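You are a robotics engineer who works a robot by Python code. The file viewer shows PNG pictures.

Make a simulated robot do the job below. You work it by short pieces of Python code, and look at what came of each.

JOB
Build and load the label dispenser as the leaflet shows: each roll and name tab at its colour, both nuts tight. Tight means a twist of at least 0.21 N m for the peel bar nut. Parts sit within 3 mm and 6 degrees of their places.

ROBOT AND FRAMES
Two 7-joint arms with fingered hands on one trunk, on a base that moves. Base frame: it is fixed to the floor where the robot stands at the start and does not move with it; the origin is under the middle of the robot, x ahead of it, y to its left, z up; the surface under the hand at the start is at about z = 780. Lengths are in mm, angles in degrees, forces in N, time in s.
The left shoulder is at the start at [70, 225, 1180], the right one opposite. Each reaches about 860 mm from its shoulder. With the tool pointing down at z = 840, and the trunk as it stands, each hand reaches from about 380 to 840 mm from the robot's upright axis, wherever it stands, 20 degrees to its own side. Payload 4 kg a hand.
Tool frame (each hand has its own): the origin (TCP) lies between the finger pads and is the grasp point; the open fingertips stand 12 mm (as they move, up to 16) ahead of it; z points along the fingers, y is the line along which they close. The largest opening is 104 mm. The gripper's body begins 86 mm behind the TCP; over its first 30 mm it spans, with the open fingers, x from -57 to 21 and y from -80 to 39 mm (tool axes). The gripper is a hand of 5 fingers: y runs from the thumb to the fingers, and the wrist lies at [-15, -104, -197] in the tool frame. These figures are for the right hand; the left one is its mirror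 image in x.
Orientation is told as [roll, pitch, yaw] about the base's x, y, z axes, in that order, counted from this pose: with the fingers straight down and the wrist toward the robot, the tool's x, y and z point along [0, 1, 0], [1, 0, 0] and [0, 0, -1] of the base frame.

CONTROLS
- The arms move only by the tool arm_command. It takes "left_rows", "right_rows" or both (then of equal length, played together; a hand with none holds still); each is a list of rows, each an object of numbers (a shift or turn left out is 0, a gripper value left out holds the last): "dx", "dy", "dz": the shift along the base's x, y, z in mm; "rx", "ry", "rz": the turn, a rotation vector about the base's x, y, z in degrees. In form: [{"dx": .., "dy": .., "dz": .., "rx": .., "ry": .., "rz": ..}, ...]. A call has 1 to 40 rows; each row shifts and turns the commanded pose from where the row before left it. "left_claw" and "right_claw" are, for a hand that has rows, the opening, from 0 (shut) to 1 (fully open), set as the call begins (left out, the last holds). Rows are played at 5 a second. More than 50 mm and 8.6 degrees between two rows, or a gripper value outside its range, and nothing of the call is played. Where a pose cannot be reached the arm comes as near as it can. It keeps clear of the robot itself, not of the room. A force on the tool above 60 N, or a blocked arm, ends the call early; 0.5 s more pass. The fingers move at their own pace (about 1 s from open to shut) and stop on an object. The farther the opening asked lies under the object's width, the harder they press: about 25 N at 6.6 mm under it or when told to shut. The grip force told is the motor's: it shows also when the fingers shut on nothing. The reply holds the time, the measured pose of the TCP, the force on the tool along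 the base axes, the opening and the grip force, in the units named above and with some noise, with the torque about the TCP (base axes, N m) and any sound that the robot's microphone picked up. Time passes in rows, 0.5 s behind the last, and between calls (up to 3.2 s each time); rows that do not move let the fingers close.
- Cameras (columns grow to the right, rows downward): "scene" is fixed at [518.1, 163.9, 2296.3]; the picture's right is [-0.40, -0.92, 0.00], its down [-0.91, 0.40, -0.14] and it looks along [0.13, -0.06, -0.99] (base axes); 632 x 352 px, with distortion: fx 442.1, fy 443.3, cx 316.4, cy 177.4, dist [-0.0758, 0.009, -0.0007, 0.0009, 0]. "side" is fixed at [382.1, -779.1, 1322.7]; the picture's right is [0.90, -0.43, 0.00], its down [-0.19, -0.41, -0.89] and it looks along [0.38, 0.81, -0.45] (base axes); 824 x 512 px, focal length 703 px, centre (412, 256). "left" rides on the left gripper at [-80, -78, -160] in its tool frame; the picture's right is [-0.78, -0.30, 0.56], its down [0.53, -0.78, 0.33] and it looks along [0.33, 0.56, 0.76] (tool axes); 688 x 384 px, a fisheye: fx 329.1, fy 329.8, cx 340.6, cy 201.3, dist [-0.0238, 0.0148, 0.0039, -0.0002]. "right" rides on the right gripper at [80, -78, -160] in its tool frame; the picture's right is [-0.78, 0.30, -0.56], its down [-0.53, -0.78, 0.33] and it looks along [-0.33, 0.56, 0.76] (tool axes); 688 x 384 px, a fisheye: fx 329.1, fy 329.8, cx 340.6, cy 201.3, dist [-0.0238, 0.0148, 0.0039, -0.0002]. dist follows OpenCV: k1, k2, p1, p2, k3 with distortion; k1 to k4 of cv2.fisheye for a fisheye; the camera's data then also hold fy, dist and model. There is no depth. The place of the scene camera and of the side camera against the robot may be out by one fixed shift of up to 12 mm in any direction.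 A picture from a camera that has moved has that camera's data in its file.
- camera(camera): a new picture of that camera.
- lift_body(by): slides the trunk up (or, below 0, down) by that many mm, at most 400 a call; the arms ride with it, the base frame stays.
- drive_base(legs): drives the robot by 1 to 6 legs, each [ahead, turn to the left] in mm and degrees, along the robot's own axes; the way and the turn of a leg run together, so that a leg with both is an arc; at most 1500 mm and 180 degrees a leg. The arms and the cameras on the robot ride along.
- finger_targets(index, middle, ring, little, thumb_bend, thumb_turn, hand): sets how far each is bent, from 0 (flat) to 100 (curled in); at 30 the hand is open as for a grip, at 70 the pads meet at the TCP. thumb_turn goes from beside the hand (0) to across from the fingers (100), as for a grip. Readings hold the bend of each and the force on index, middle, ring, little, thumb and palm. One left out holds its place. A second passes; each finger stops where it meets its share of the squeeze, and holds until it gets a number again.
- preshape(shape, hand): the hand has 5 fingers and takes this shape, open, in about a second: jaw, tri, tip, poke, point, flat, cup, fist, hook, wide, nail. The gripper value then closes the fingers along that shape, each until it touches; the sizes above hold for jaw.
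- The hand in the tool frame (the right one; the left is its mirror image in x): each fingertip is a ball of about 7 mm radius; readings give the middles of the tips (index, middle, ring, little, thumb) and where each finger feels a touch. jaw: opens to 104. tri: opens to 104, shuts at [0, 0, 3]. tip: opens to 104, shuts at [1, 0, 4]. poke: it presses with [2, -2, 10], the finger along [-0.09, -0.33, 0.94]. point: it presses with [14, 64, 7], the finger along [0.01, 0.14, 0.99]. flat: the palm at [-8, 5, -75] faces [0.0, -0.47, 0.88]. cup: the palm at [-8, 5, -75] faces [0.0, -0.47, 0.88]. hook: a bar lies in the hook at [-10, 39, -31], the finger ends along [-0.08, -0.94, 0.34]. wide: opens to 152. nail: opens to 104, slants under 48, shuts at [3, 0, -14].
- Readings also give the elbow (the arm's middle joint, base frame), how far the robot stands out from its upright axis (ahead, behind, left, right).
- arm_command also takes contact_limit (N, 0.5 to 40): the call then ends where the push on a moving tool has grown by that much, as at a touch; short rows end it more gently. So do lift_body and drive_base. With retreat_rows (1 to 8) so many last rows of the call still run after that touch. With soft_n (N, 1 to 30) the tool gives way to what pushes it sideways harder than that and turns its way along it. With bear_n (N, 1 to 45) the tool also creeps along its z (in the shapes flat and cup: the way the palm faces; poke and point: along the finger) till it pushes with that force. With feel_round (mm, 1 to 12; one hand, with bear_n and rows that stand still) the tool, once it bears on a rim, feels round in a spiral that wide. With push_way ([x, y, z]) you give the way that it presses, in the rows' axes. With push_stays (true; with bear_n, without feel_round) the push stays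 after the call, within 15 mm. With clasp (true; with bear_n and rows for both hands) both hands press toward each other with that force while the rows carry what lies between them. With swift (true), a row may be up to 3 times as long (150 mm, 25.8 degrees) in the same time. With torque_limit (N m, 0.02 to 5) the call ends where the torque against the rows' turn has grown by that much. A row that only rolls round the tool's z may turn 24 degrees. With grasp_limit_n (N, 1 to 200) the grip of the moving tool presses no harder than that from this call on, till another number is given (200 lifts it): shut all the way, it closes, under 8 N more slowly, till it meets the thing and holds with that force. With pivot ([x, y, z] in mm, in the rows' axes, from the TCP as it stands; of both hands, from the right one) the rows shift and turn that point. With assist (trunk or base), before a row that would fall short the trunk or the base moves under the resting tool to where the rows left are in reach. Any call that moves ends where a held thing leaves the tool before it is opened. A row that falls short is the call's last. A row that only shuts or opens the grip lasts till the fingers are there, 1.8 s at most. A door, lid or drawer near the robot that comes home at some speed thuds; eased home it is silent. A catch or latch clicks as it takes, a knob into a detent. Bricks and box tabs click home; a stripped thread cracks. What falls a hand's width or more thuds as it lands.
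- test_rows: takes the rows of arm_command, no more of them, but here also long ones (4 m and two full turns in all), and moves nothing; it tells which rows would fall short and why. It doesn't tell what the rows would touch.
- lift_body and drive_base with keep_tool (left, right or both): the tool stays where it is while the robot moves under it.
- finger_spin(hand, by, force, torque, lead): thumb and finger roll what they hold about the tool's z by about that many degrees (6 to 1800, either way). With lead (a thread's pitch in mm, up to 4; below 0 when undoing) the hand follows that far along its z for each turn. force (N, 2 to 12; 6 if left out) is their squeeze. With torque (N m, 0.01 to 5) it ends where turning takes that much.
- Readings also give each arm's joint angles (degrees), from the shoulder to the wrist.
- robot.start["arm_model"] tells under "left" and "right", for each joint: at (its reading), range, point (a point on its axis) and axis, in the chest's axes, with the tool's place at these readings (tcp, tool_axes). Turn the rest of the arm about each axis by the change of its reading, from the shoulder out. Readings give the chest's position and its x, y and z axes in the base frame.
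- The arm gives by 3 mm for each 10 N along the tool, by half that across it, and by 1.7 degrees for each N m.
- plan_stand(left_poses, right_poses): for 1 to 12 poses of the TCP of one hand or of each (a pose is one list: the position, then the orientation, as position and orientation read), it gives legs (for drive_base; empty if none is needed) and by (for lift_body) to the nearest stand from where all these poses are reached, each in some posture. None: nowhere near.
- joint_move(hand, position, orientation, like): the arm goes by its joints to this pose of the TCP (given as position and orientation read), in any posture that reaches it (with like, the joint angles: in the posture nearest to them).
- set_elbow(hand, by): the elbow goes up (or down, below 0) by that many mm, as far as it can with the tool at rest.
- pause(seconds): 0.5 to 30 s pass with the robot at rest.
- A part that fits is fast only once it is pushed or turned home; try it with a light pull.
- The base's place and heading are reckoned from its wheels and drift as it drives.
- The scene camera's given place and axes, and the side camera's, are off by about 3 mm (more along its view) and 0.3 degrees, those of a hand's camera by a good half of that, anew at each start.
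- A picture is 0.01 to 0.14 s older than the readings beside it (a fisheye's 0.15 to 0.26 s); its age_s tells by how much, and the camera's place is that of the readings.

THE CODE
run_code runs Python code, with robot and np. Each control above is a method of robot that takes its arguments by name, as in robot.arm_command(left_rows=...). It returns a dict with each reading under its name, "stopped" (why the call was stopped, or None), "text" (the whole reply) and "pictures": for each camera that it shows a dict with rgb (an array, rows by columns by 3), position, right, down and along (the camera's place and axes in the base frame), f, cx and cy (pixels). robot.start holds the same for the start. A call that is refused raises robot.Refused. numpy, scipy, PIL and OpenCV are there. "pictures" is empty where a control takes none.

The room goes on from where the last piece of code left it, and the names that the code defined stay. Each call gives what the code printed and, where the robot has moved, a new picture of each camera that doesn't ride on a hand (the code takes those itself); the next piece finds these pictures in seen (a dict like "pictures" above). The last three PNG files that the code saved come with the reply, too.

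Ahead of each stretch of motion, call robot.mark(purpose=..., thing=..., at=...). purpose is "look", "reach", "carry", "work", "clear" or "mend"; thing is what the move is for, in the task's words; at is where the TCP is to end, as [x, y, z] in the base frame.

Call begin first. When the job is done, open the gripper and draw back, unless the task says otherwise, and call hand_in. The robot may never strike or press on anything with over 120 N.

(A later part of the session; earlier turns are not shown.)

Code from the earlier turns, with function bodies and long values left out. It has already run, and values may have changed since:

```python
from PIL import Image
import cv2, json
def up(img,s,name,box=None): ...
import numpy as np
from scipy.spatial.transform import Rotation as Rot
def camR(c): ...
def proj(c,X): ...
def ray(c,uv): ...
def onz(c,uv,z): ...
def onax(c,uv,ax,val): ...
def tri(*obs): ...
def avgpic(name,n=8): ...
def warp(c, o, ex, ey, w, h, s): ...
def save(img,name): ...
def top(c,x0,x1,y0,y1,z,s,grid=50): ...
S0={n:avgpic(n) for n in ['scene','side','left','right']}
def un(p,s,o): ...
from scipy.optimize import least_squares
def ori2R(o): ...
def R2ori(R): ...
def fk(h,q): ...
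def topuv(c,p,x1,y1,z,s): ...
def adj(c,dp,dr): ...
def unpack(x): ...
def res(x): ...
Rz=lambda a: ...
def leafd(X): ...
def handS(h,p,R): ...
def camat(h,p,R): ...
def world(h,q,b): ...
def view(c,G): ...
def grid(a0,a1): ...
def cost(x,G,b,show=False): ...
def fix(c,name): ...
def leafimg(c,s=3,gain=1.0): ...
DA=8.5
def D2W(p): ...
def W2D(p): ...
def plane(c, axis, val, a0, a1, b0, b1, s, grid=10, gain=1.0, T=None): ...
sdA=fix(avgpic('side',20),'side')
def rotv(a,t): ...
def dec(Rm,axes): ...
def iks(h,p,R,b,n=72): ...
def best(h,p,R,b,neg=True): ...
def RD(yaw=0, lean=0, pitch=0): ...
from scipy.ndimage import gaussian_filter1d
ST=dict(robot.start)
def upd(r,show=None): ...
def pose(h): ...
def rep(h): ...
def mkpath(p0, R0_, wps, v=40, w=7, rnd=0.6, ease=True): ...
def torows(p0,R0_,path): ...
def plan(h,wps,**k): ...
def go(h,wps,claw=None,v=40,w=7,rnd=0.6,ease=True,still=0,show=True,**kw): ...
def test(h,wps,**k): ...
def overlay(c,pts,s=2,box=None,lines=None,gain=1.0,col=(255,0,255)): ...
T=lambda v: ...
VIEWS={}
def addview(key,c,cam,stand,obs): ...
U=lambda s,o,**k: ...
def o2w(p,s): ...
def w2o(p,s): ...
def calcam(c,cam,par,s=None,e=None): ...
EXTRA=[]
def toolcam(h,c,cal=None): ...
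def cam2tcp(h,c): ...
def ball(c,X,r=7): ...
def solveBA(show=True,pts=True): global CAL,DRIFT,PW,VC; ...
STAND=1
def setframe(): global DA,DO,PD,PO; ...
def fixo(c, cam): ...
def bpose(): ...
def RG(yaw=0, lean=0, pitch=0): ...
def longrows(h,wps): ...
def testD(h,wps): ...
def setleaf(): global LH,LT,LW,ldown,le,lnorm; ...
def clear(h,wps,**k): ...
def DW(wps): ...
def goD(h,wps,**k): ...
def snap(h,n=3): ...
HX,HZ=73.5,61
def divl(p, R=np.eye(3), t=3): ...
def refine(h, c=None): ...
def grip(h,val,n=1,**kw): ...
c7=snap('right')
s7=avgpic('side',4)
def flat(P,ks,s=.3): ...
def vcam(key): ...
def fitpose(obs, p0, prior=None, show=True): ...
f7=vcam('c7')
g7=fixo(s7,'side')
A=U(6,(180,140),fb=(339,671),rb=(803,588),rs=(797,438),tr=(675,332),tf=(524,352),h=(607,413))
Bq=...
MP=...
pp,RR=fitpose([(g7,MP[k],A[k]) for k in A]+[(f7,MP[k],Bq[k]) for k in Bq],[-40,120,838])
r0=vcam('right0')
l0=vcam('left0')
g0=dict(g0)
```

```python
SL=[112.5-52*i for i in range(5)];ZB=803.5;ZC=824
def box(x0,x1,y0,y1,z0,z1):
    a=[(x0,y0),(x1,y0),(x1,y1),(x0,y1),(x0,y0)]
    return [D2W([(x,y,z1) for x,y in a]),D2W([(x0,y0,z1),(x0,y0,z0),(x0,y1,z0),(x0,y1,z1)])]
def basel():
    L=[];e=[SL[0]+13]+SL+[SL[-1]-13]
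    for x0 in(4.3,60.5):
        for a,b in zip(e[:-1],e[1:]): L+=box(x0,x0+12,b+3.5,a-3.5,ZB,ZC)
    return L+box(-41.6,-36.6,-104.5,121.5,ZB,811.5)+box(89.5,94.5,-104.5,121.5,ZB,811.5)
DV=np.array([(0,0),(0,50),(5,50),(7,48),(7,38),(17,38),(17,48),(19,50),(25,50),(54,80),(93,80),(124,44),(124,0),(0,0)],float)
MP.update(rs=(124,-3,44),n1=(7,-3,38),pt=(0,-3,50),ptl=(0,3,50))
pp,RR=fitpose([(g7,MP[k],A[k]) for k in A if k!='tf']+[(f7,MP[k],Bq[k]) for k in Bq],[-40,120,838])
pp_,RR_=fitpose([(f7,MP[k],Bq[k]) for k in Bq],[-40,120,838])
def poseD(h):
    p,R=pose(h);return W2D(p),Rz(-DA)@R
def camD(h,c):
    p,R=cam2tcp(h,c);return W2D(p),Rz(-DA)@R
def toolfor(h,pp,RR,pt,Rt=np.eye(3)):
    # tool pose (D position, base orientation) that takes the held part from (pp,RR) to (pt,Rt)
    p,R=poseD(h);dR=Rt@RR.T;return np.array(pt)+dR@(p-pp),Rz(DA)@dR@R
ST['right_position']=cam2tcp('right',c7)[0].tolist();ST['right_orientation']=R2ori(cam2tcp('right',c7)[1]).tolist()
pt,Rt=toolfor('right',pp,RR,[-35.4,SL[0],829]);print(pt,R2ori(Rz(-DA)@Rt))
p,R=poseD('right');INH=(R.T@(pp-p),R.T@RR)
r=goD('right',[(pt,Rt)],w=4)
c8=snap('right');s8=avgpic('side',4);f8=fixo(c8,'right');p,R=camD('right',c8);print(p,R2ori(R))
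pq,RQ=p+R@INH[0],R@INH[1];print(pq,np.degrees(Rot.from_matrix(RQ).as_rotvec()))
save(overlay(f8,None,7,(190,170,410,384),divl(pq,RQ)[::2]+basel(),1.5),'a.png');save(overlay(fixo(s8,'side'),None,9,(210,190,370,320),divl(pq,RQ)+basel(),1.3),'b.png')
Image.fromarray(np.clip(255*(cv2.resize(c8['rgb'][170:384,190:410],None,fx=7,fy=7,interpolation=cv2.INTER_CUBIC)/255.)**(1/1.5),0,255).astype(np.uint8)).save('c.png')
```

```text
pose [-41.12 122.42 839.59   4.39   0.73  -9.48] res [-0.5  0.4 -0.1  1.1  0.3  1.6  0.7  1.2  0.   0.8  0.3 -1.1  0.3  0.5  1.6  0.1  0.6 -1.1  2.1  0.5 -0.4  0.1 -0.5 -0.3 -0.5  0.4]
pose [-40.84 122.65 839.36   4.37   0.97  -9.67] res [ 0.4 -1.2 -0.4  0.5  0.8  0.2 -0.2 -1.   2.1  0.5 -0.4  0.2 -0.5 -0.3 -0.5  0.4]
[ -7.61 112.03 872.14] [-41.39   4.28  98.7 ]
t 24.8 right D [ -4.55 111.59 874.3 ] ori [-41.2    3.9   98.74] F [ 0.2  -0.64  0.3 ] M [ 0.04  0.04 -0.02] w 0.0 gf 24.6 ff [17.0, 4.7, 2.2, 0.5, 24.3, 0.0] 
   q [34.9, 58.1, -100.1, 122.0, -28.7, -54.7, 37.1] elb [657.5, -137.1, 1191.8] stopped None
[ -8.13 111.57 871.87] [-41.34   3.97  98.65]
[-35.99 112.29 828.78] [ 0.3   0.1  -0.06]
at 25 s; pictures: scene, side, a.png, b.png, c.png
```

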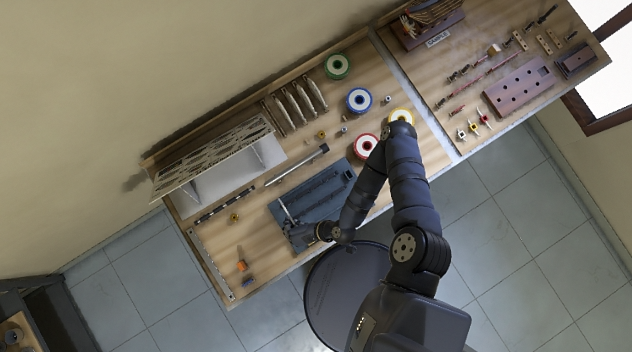

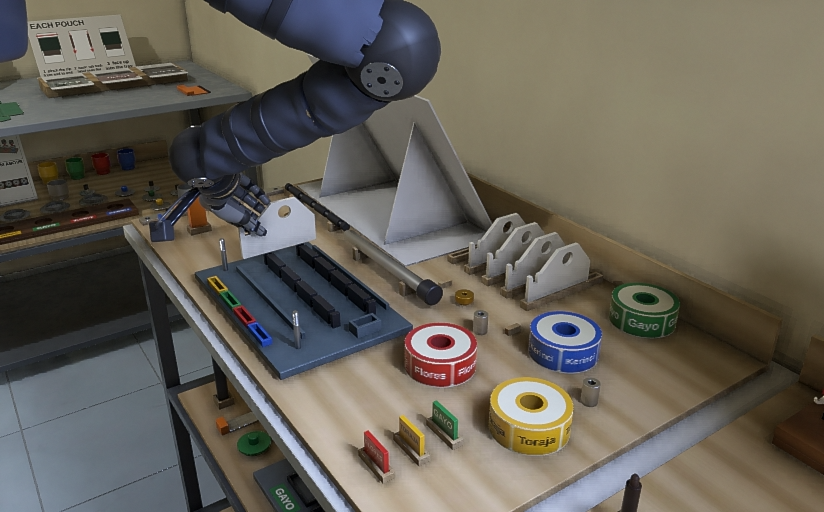

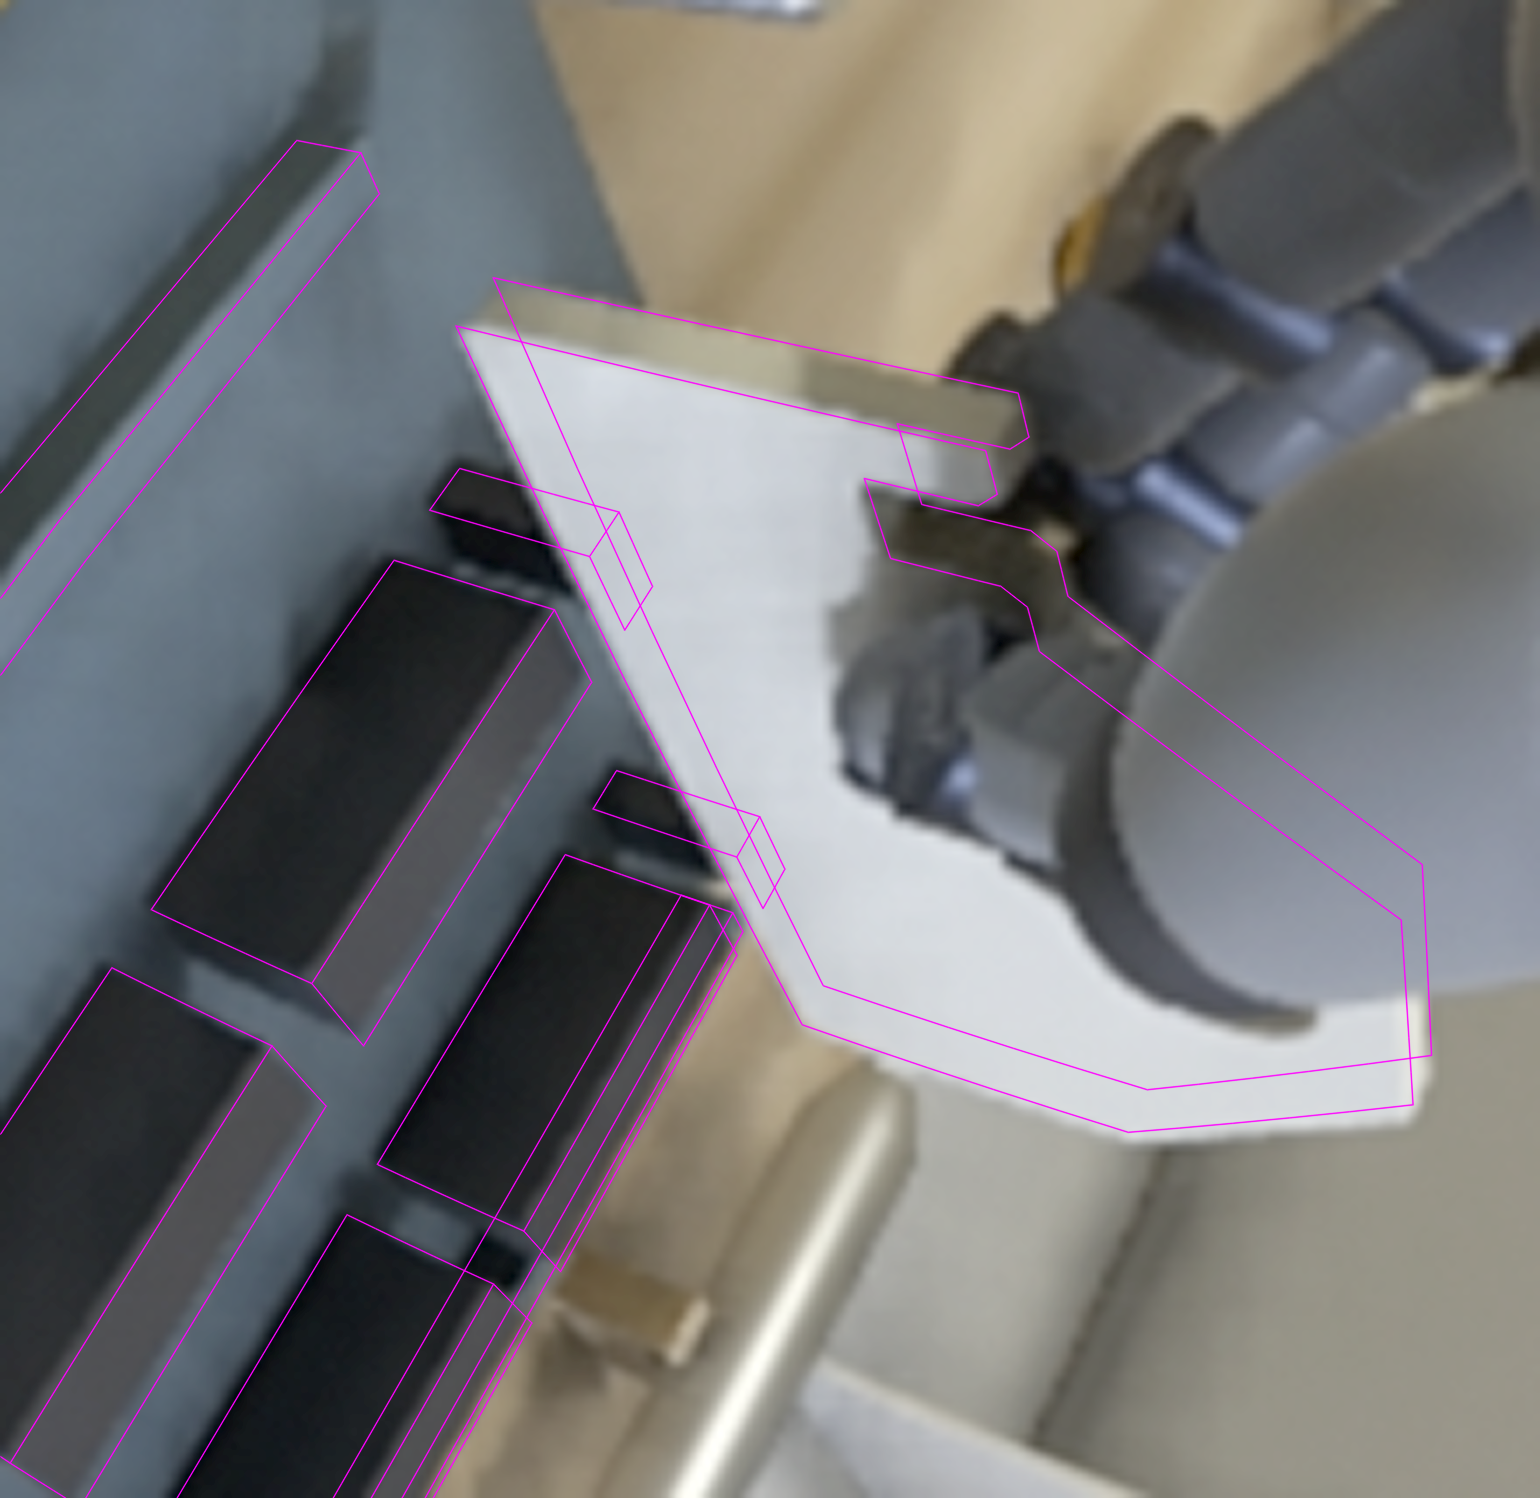

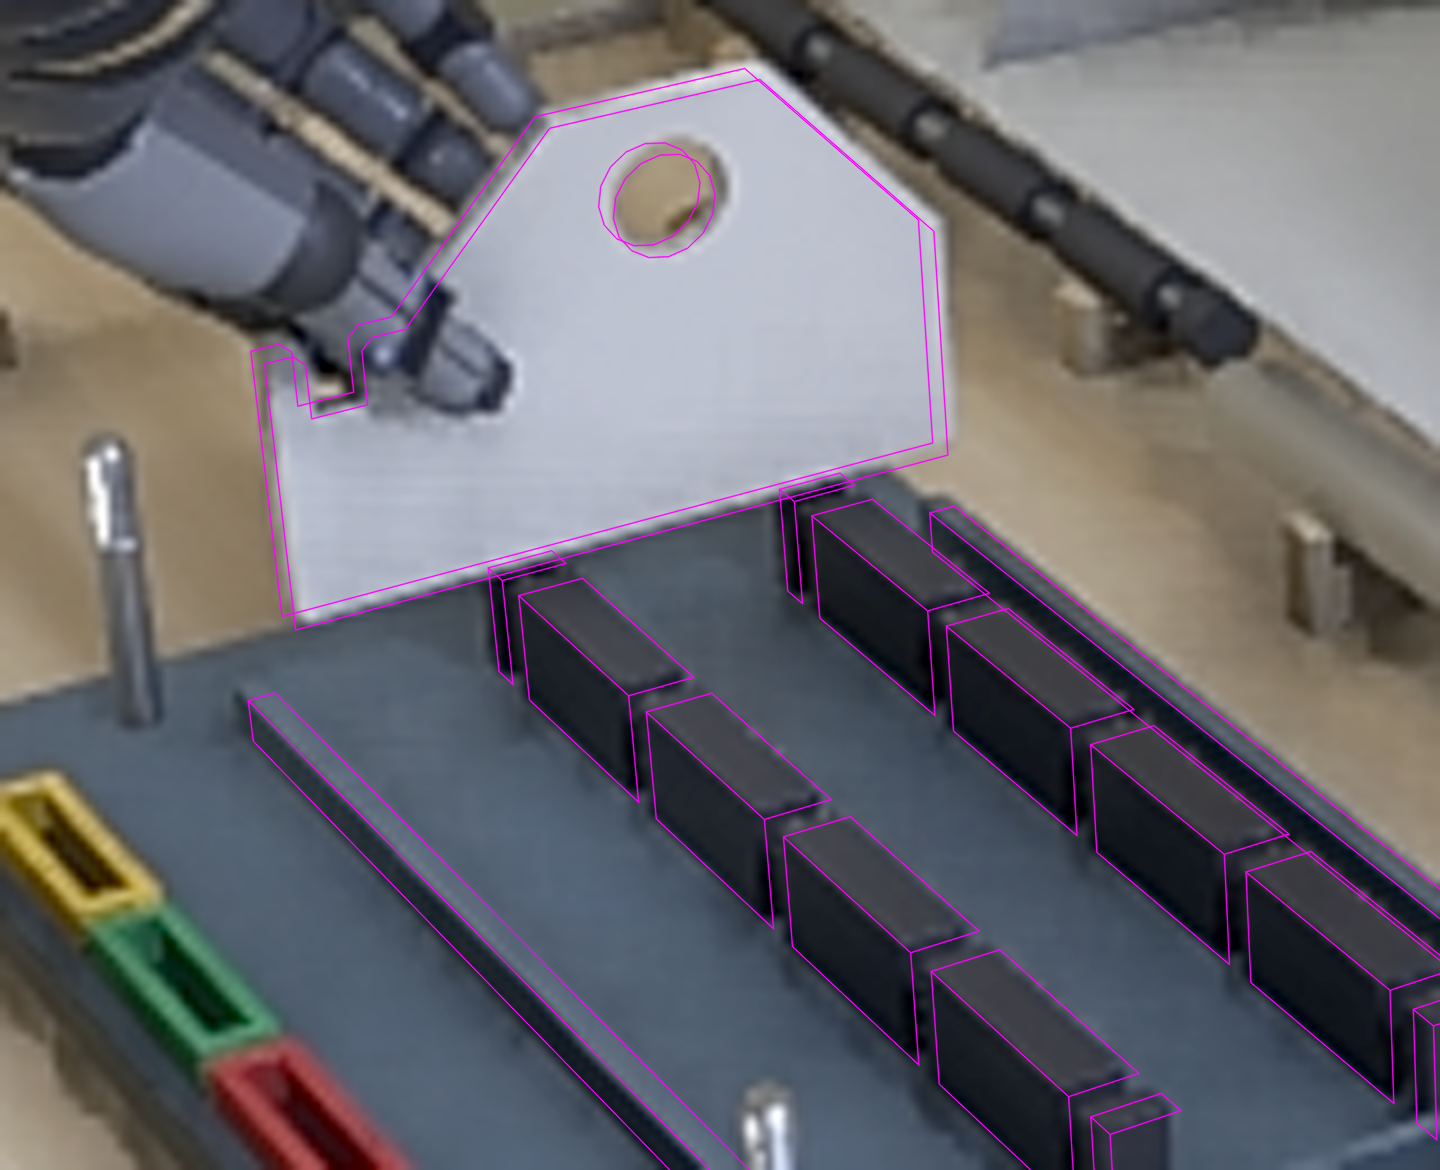

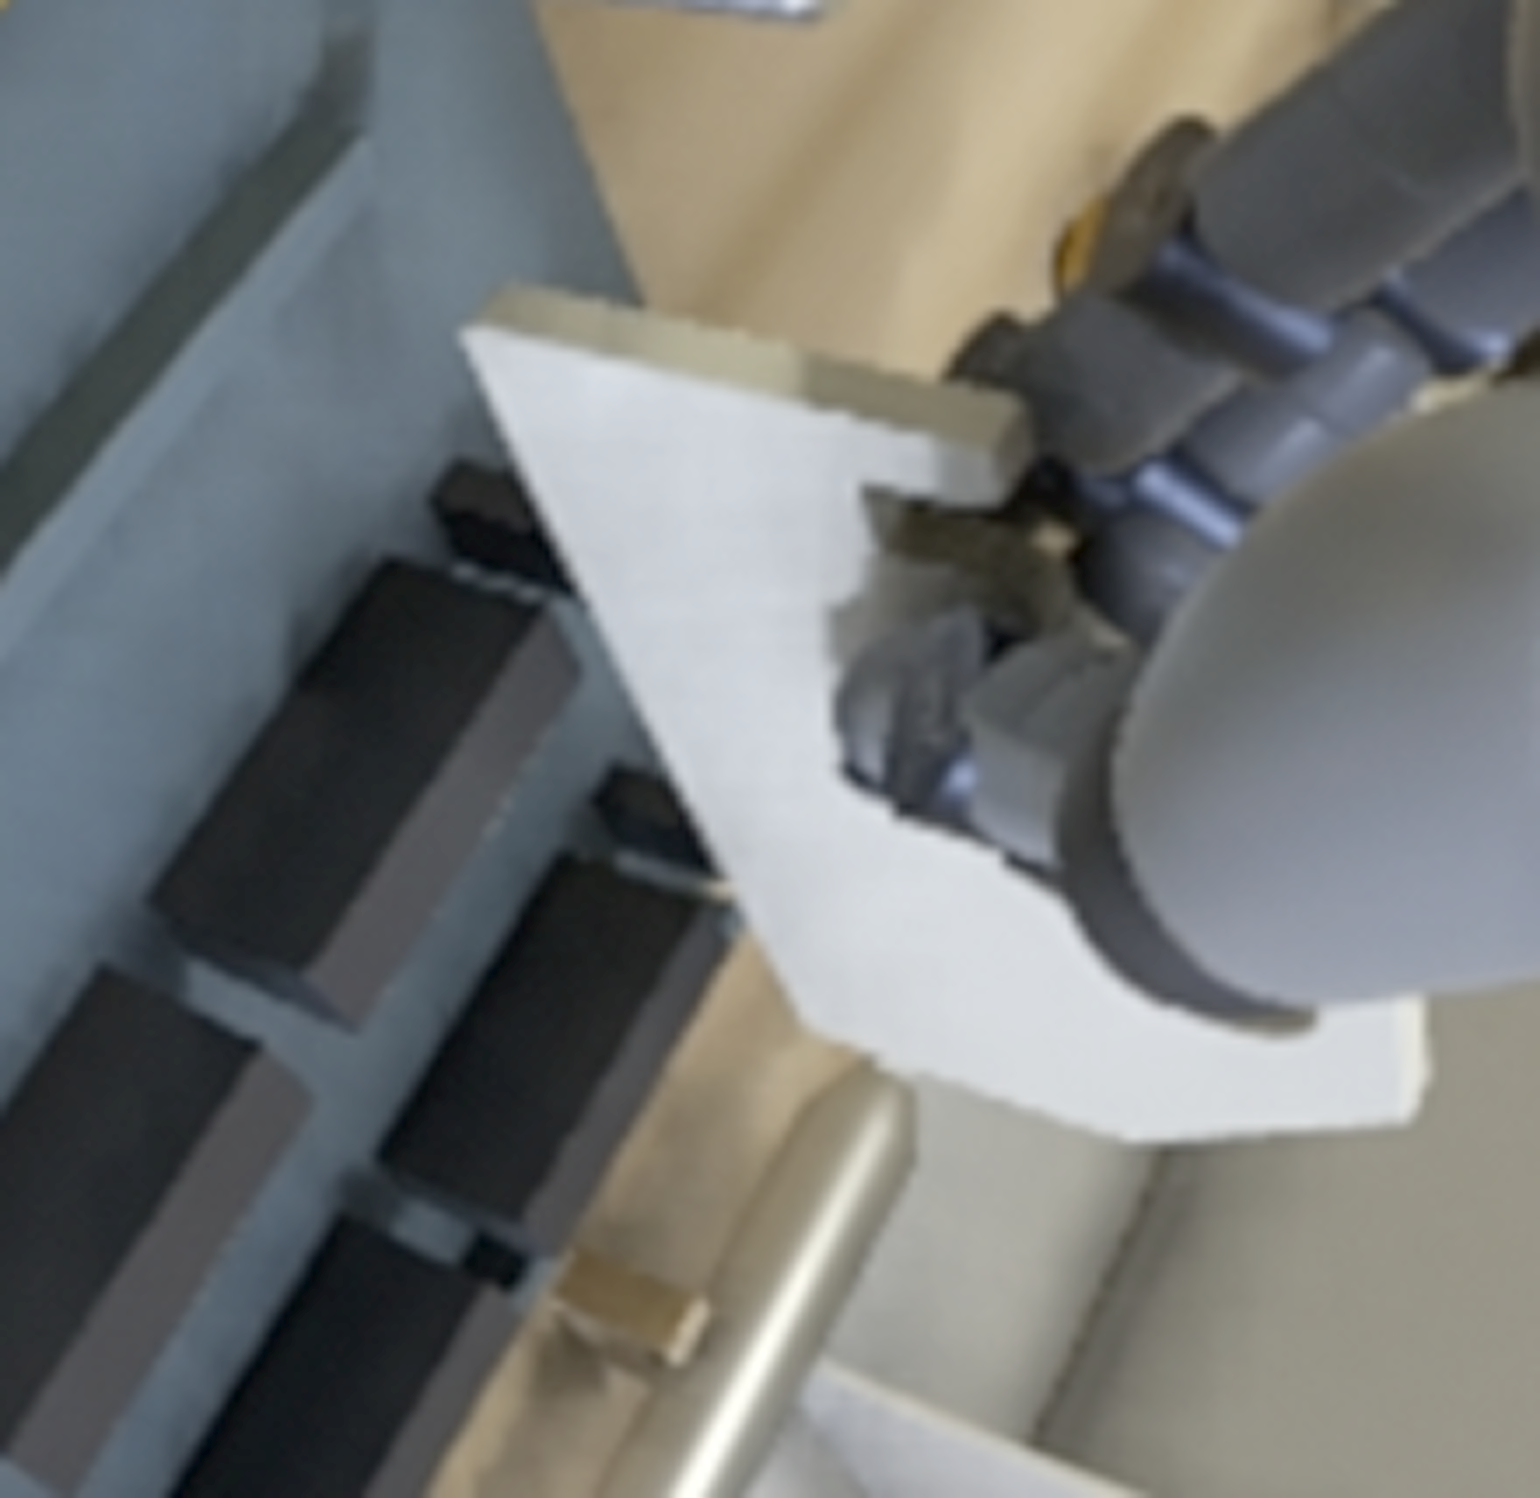

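```python
from matplotlib.path import Path as MPath
```

```text
Traceback (most recent call last):
  File "code36", line 2, in <module>
    from matplotlib.path import Path as MPath
ModuleNotFoundError: No module named 'matplotlib'
at 25 s; pictures: none, as the robot has not moved
```

```python
def inpoly(P,poly):
    x,y=P[:,0],P[:,1];c=np.zeros(len(P),bool)
    for (x0,y0),(x1,y1) in zip(poly,np.roll(poly,-1,0)):
        if y0!=y1: c^=((y0>y)!=(y1>y))&(x<(x1-x0)*(y-y0)/(y1-y0)+x0)
    return c
def prism(poly,ax,a,b):
    # poly 2D in the two other axes; returns faces, edges
    ins=lambda v:np.insert(np.array(poly,float),ax,v,axis=1);A,Bb=ins(a),ins(b);n=len(A)
    F=[A,Bb]+[np.array([A[i],A[(i+1)%n],Bb[(i+1)%n],Bb[i]]) for i in range(n)]
    E=[(A[i],A[(i+1)%n]) for i in range(n)]+[(Bb[i],Bb[(i+1)%n]) for i in range(n)]+[(A[i],Bb[i]) for i in range(n)]
    return F,E
def cub(x0,x1,y0,y1,z0,z1): return prism([(x0,y0),(x1,y0),(x1,y1),(x0,y1)],2,z0,z1)
def join(*ms): return sum([m[0] for m in ms],[]),sum([m[1] for m in ms],[])
def xf(m,p,R): return [f@R.T+p for f in m[0]],[(a@R.T+p,b@R.T+p) for a,b in m[1]]
def visible(o,X,faces):
    vis=np.ones(len(X),bool);d=X-o;L=np.linalg.norm(d,axis=1)
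    for f in faces:
        n=np.sum(np.cross(f,np.roll(f,-1,0)),0);n=n/(np.linalg.norm(n)+1e-9);den=d@n;t=((f[0]-o)@n)/np.where(abs(den)<1e-9,1e-9,den)
        m=vis&(t>0)&(t<1-0.6/L)
        if m.any():
            k=np.argmax(abs(n));ax=[i for i in range(3) if i!=k];H=o+d[m]*t[m,None];idx=np.where(m)[0];vis[idx[inpoly(H[:,ax],f[:,ax])]]=False
    return vis
HM={'closed':np.array([(688,384),(688,255),(560,245),(440,135),(400,140),(362,165),(325,205),(322,225),(335,240),(325,255),(304,260),(304,285),(340,310),(380,322),(440,310),(460,384)],float)}
def edgefit(cams_,model,p0,R0_=np.eye(3),occ=[],free=(0,1,2,3,4,5),sig=(5,5,5,5,5,5),rng_=(4,2.5,1.5,1.5),step=2.0,show=True,minlen=4):
    # cams_: list of (camera, mask polygon or None, weight); model in D coordinates at (p0,R0_)
    x=np.zeros(6);p0=np.array(p0,float);S=[];Dn=[]
    for a,b in model[1]:
        L=np.linalg.norm(b-a)
        if L<minlen: continue
        for t in np.linspace(1.2/L,1-1.2/L,max(2,int(L/step))): S.append(a+(b-a)*t);Dn.append((b-a)/L)
    S=np.array(S);Dn=np.array(Dn)
    def T(x): return p0+x[:3],Rot.from_rotvec(np.radians(x[3:])).as_matrix()@R0_
    ims=[np.sqrt(c['rgb'].astype(np.float32)/255) for c,_,_ in cams_]
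    for rg in rng_:
        p,R=T(x);X=S@R.T+p;data=[]
        for (c,mk,w),im in zip(cams_,ims):
            u=proj(c,D2W(X));H,W_=im.shape[:2]
            ok=(u[:,0]>5)&(u[:,0]<W_-6)&(u[:,1]>5)&(u[:,1]<H-6)
            if c.get('model')=='fisheye': ok&=np.hypot(u[:,0]-c['cx'],u[:,1]-c['cy'])<345
            if mk is not None: ok&=~inpoly(u,mk)
            i=np.where(ok)[0];i=i[visible(W2D(c['position']),X[i],xf(model,p,R)[0]+occ)]
            if len(i)==0: continue
            u=u[i];t=proj(c,D2W(X[i]+Dn[i]@R.T))-u;tl=np.linalg.norm(t,axis=1);t/=tl[:,None];n=np.c_[-t[:,1],t[:,0]]
            ss=np.arange(-rg-1,rg+1.01,.25);pr=0
            for k in(-1,0,1):
                q=(u[:,None]+ss[None,:,None]*n[:,None]+k*t[:,None]).astype(np.float32);pr=pr+cv2.remap(im,q[...,0],q[...,1],cv2.INTER_CUBIC)**2/3
            g=np.linalg.norm(pr[:,4:]-pr[:,:-4],axis=2)/np.sqrt(pr.mean((1,2))+.02)[:,None];s2=ss[2:-2];g=gaussian_filter1d(g,1,axis=1)
            j=np.argmax(g*np.exp(-.5*(s2/(1.3*rg))**2),1)
            for _ in range(3):
                j=np.clip(j,1,len(s2)-2);ar=np.arange(len(j));j=j+(g[ar,j+1]>g[ar,j])-(g[ar,j-1]>g[ar,j])
            good=(j>0)&(j<len(s2)-1);j=np.clip(j,1,len(s2)-2);g0,g1,g2=g[ar,j-1],g[ar,j],g[ar,j+1];good&=(g1>0.03)&(tl>.15)
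            off=s2[j]+.25*np.clip(.5*(g0-g2)/(g0-2*g1+g2-1e-9),-1,1)
            data.append((c,i[good],(u+n*off[:,None])[good],n[good],w*np.minimum(g1[good]/.12,1)))
        fr=list(free)
        def rs_(y):
            z=np.zeros(6);z[fr]=y;p,R=T(z)
            return np.concatenate([np.sum((proj(c,D2W(S[i]@R.T+p))-u)*n,1)*w for c,i,u,n,w in data]+[y/np.array(sig)[fr]])
        s=least_squares(rs_,x[fr],loss='cauchy',f_scale=.5 if rg<3 else 1.2);x[fr]=s.x
    p,R=T(x)
    if show: print('fit',p,'rot',np.degrees(Rot.from_matrix(R).as_rotvec()),'d',x,'n',[len(d[1]) for d in data],'mad %.2f'%np.median(abs(s.fun)))
    return p,R
def vislines(c,model,occ=[]):
    L=[];o=W2D(c['position'])
    for a,b in model[1]:
        X=np.linspace(a,b,max(3,int(np.linalg.norm(b-a)/2)));L.append(X)
    v=visible(o,np.vstack(L),model[0]+occ);out=[];k=0
    for X in L:
        vv=v[k:k+len(X)];k+=len(X)
        for i in range(len(X)-1):
            if vv[i] and vv[i+1]: out.append(D2W(X[i:i+2]))
    return out
DIV=prism(DV[:-1],1,-3,3)
e=[SL[0]+13]+SL+[SL[-1]-13]
BASE=join(*[cub(x0,x0+12,b+3.5,a-3.5,ZB,ZC) for x0 in(4.3,60.5) for a,b in zip(e[:-1],e[1:])],cub(-41.6,-36.6,-104.5,121.5,ZB,811.5),cub(89.5,94.5,-104.5,121.5,ZB,811.5),*[cub(-94,-80.2,y-26-24.3,y-26+24.3,ZB,813.2) for y in SL[:4]])
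p1,R1=edgefit([(f8,HM['closed'],1)],DIV,pq,RQ)
p1b,R1b=edgefit([(f8,HM['closed'],1),(fixo(s8,'side'),None,1)],DIV,pq,RQ)
pb,Rb=edgefit([(f8,HM['closed'],1)],BASE,[0,0,0],occ=xf(DIV,p1,R1)[0],free=(0,1,2,5))
pb7,Rb7=edgefit([(fixo(c7,'right'),HM['closed'],1)],BASE,[0,0,0],occ=xf(DIV,pp,RR)[0],free=(0,1,2,5))
pbs,Rbs=edgefit([(fixo(sdA,'side') if 0 else g0,None,1)],BASE,[0,0,0],free=(0,1,2,5))
save(overlay(f8,None,5,(100,160,410,384),vislines(f8,join(xf(DIV,p1,R1),xf(BASE,pb,Rb))),1.5),'a.png')
```

```text
fit [-35.92 112.84 828.01] rot [ 1.65 -0.74 -0.53] d [ 0.07  0.55 -0.78  1.35 -0.84 -0.48] n [181] mad 0.17
fit [-34.94 112.08 829.27] rot [-0.53 -0.73 -0.72] d [ 1.06 -0.21  0.49 -0.83 -0.83 -0.66] n [171, 282] mad 0.33
fit [ 0.69  0.16 -1.35] rot [0.   0.   0.32] d [ 0.69  0.16 -1.35  0.    0.    0.32] n [842] mad 0.33
fit [ 0.73 -0.62 -0.29] rot [0.   0.   0.07] d [ 0.73 -0.62 -0.29  0.    0.    0.07] n [789] mad 0.32
fit [-0.92  1.19  1.29] rot [ 0.    0.   -0.09] d [-0.92  1.19  1.29  0.    0.   -0.09] n [1914] mad 0.24
at 25 s; pictures: a.png
```

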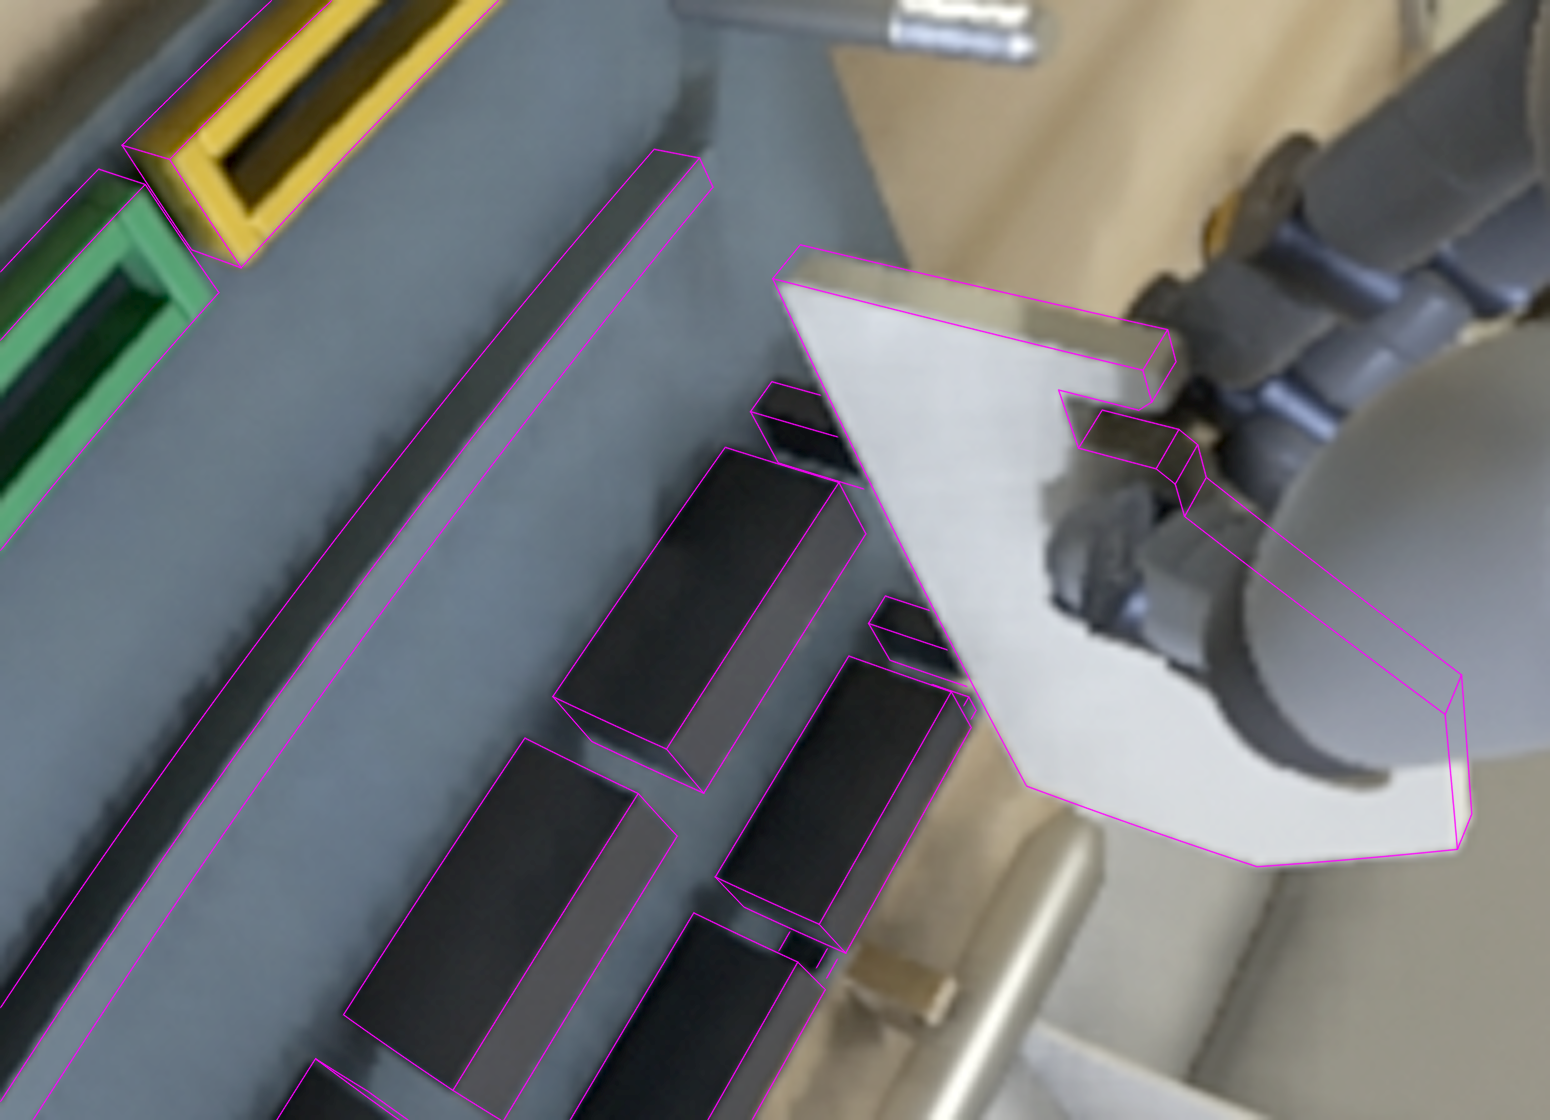

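```python
def sync(h,c=None):
    c=c or robot.camera(camera=h)['pictures'][h];p,R=cam2tcp(h,c);ST[h+'_position']=p.tolist();ST[h+'_orientation']=R2ori(R).tolist();return c
sync('right',c8)
pm=(p1+p1b)/2;Rm=Rot.from_rotvec(np.radians([0.6,-0.3,-0.62])).as_matrix()
tgt=lambda x,y,z:Rb@np.array([x,y,z])+pb
a=toolfor('right',pm,Rm,tgt(-35.4,SL[0],828),Rb);b=toolfor('right',pm,Rm,tgt(-35.4,SL[0],ZB-2.5),Rb);print(a[0],b[0])
p,R=poseD('right');INH=(R.T@(pm-p),R.T@Rm)
r=goD('right',[(*a,2),(*b,3)],ease=False,contact_limit=4,w=1)
print(r['text'][-300:])
c9=sync('right',snap('right'));p,R=poseD('right');print(p,p+R@INH[0])
f9=fixo(c9,'right');save(overlay(f9,None,5,(100,160,410,384),None,1.5),'a.png')
```

```text
[ -7.82 112.47 869.75] [ -7.82 112.47 842.75]
t 26.1 right D [ -6.77 112.95 871.1 ] ori [-41.1    4.8   99.84] F [-0.44 -0.23  1.9 ] M [-0.02  0.01  0.02] w 0.0 gf 25.0 ff [16.8, 4.1, 3.7, 0.3, 25.2, 0.0] 
   q [35.4, 57.8, -100.2, 121.4, -27.5, -53.7, 35.7] elb [655.6, -137.1, 1189.9] stopped stopped in row 4 (right hand): the force on the tool changed by as much as was asked; the commanded pose now lies on the row's line, as far along as the tool got
0, 509.0, 562.0]
chest position: [175.2, 74.6, 1349.5]
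chest axes: [[0.6875, 0.7262, -0.0001], [-0.7262, 0.6875, 0.0], [0.0, 0.0001, 1.0]]
stopped in row 4 (right hand): the force on the tool changed by as much as was asked; the commanded pose now lies on the row's line, as far along as the tool got
[ -6.76 113.64 871.25] [-34.2  113.37 828.1 ]
at 26 s; pictures: scene, side, a.png
```

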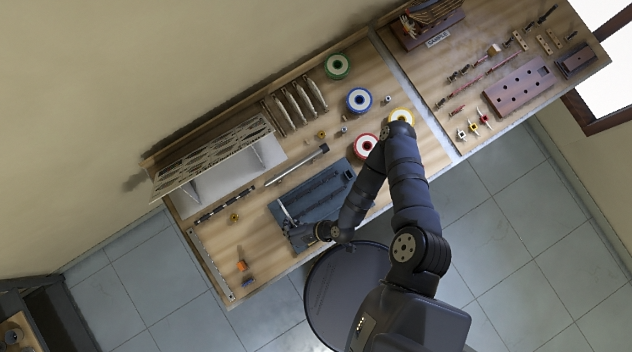

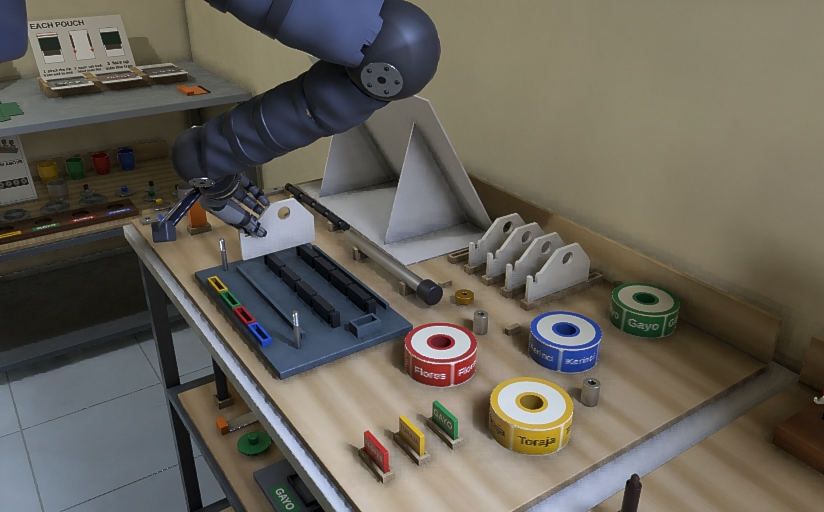

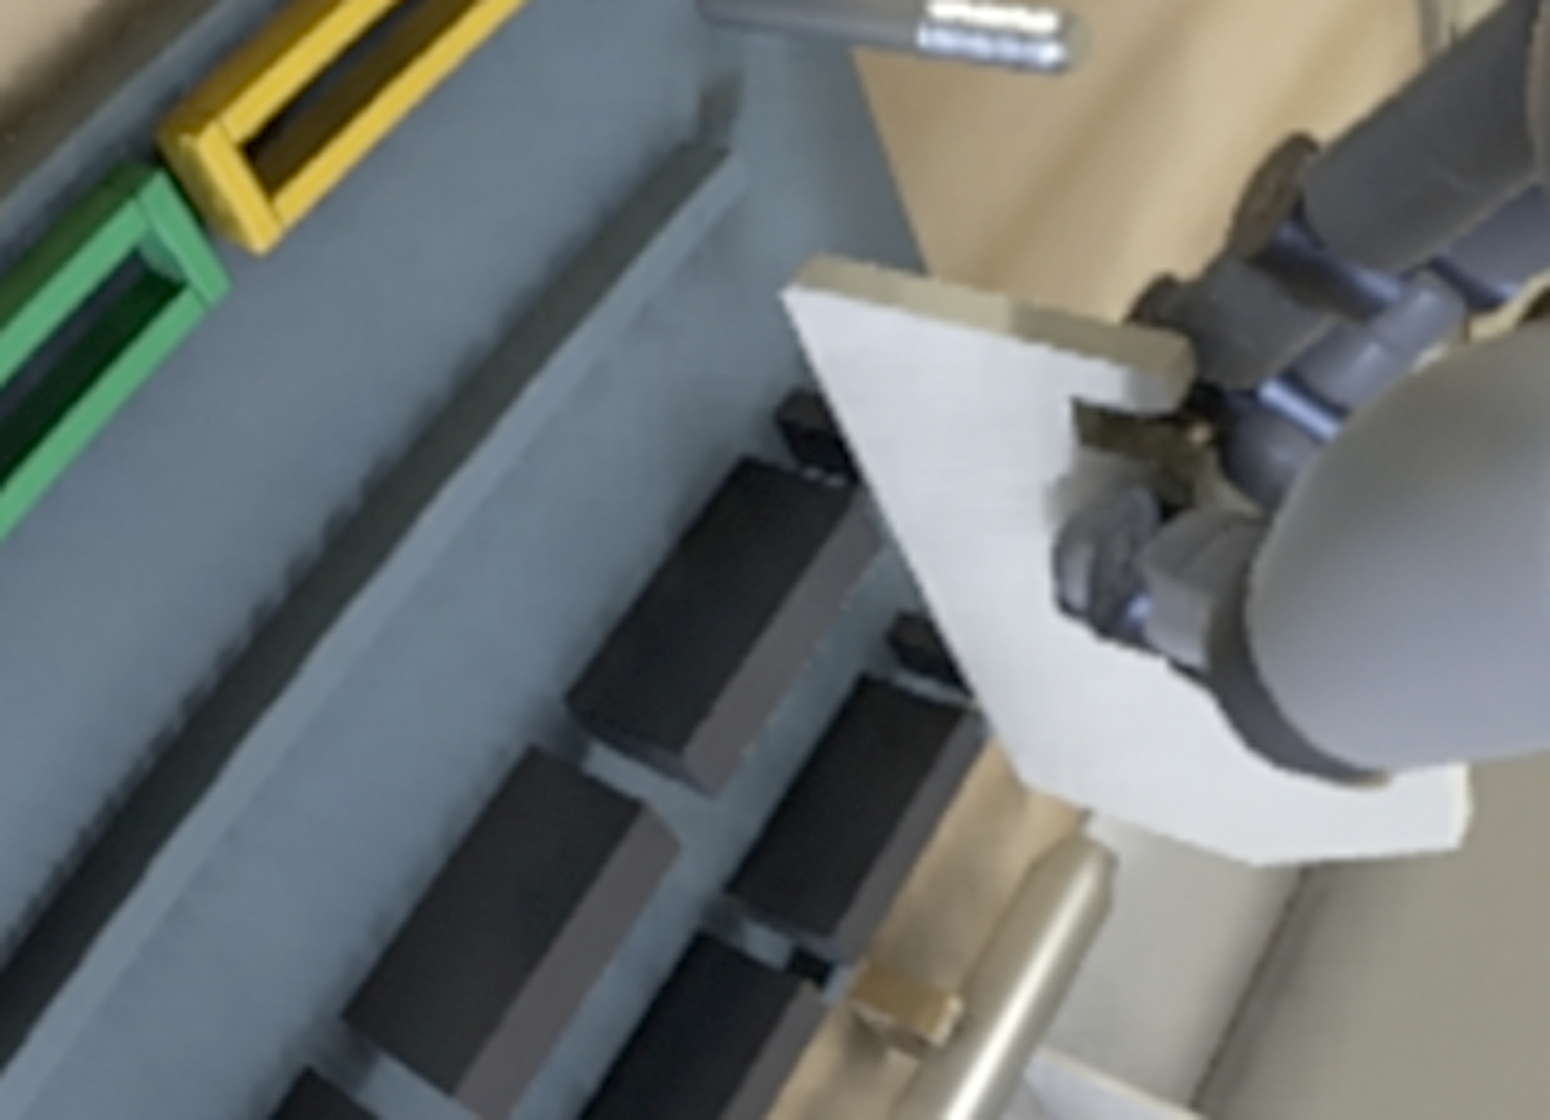

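```python
def measdiv(c,p0,R0_,placed=[],side=None,show=True):
    f=fixo(c,'right');occ=sum([xf(DIV,np.array([-35.4,SL[i],ZB]),np.eye(3))[0] for i in placed],[])
    p1,R1=edgefit([(f,HM['closed'],1)],DIV,p0,R0_,occ=BASE[0]+occ,show=False)
    pb,Rb=edgefit([(f,HM['closed'],1)],BASE,[0,0,0],occ=xf(DIV,p1,R1)[0]+occ,free=(0,1,2,5),show=False)
    rel=lambda p,R,pb,Rb:((p-pb)@Rb,np.degrees(Rot.from_matrix(Rb.T@R).as_rotvec()))
    print('base',pb,np.degrees(Rot.from_matrix(Rb).as_rotvec())[2].round(2),'plate rel',*rel(p1,R1,pb,Rb))
    out=[(p1,R1),(pb,Rb)]
    if side is not None:
        g=fixo(side,'side');ps,Rs=edgefit([(g,None,1)],BASE,[0,0,0],occ=xf(DIV,p1,R1)[0]+occ,free=(0,1,2),sig=(1,1,1,1,1,1),show=False)
        g=dict(g);g['position']=g['position']+Rz(DA)@(pb+Rb@[38,p1[1],820]-[38,p1[1],820]-ps)
        p2,R2=edgefit([(f,HM['closed'],1),(g,None,1)],DIV,p1,R1,occ=BASE[0]+occ,show=False);print('  with side',*rel(p2,R2,pb,Rb));out.append((p2,R2))
    return out
p,R=poseD('right');s9=avgpic('side',4)
m8=measdiv(c8,pq,RQ,side=s8);m9=measdiv(c9,p+R@INH[0],R@INH[1],side=s9)
save(overlay(f9,None,9,(230,200,370,330),vislines(f9,join(xf(DIV,*m9[0]),xf(BASE,*m9[1]))),1.5),'a.png')
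up(s9['rgb'],12,'b.png',(225,190,335,280))
Image.fromarray(np.clip(255*(cv2.resize(c9['rgb'][230:330,240:330],None,fx=13,fy=13,interpolation=cv2.INTER_CUBIC)/255.)**(1/1.9),0,255).astype(np.uint8)).save('c.png')
```

```text
base [ 0.69  0.16 -1.35] 0.32 plate rel [-35.97 112.88 829.36] [ 1.65 -0.74 -0.85]
  with side [-32.59 115.1  826.89] [ 1.41 -1.32 -1.53]
base [-3.85  0.02  4.95] -0.19 plate rel [-31.29 113.21 823.04] [ 0.35 -0.04  0.98]
  with side [-34.28 110.34 826.51] [-1.16  0.51  1.48]
at 26 s; pictures: a.png, b.png, c.png
```

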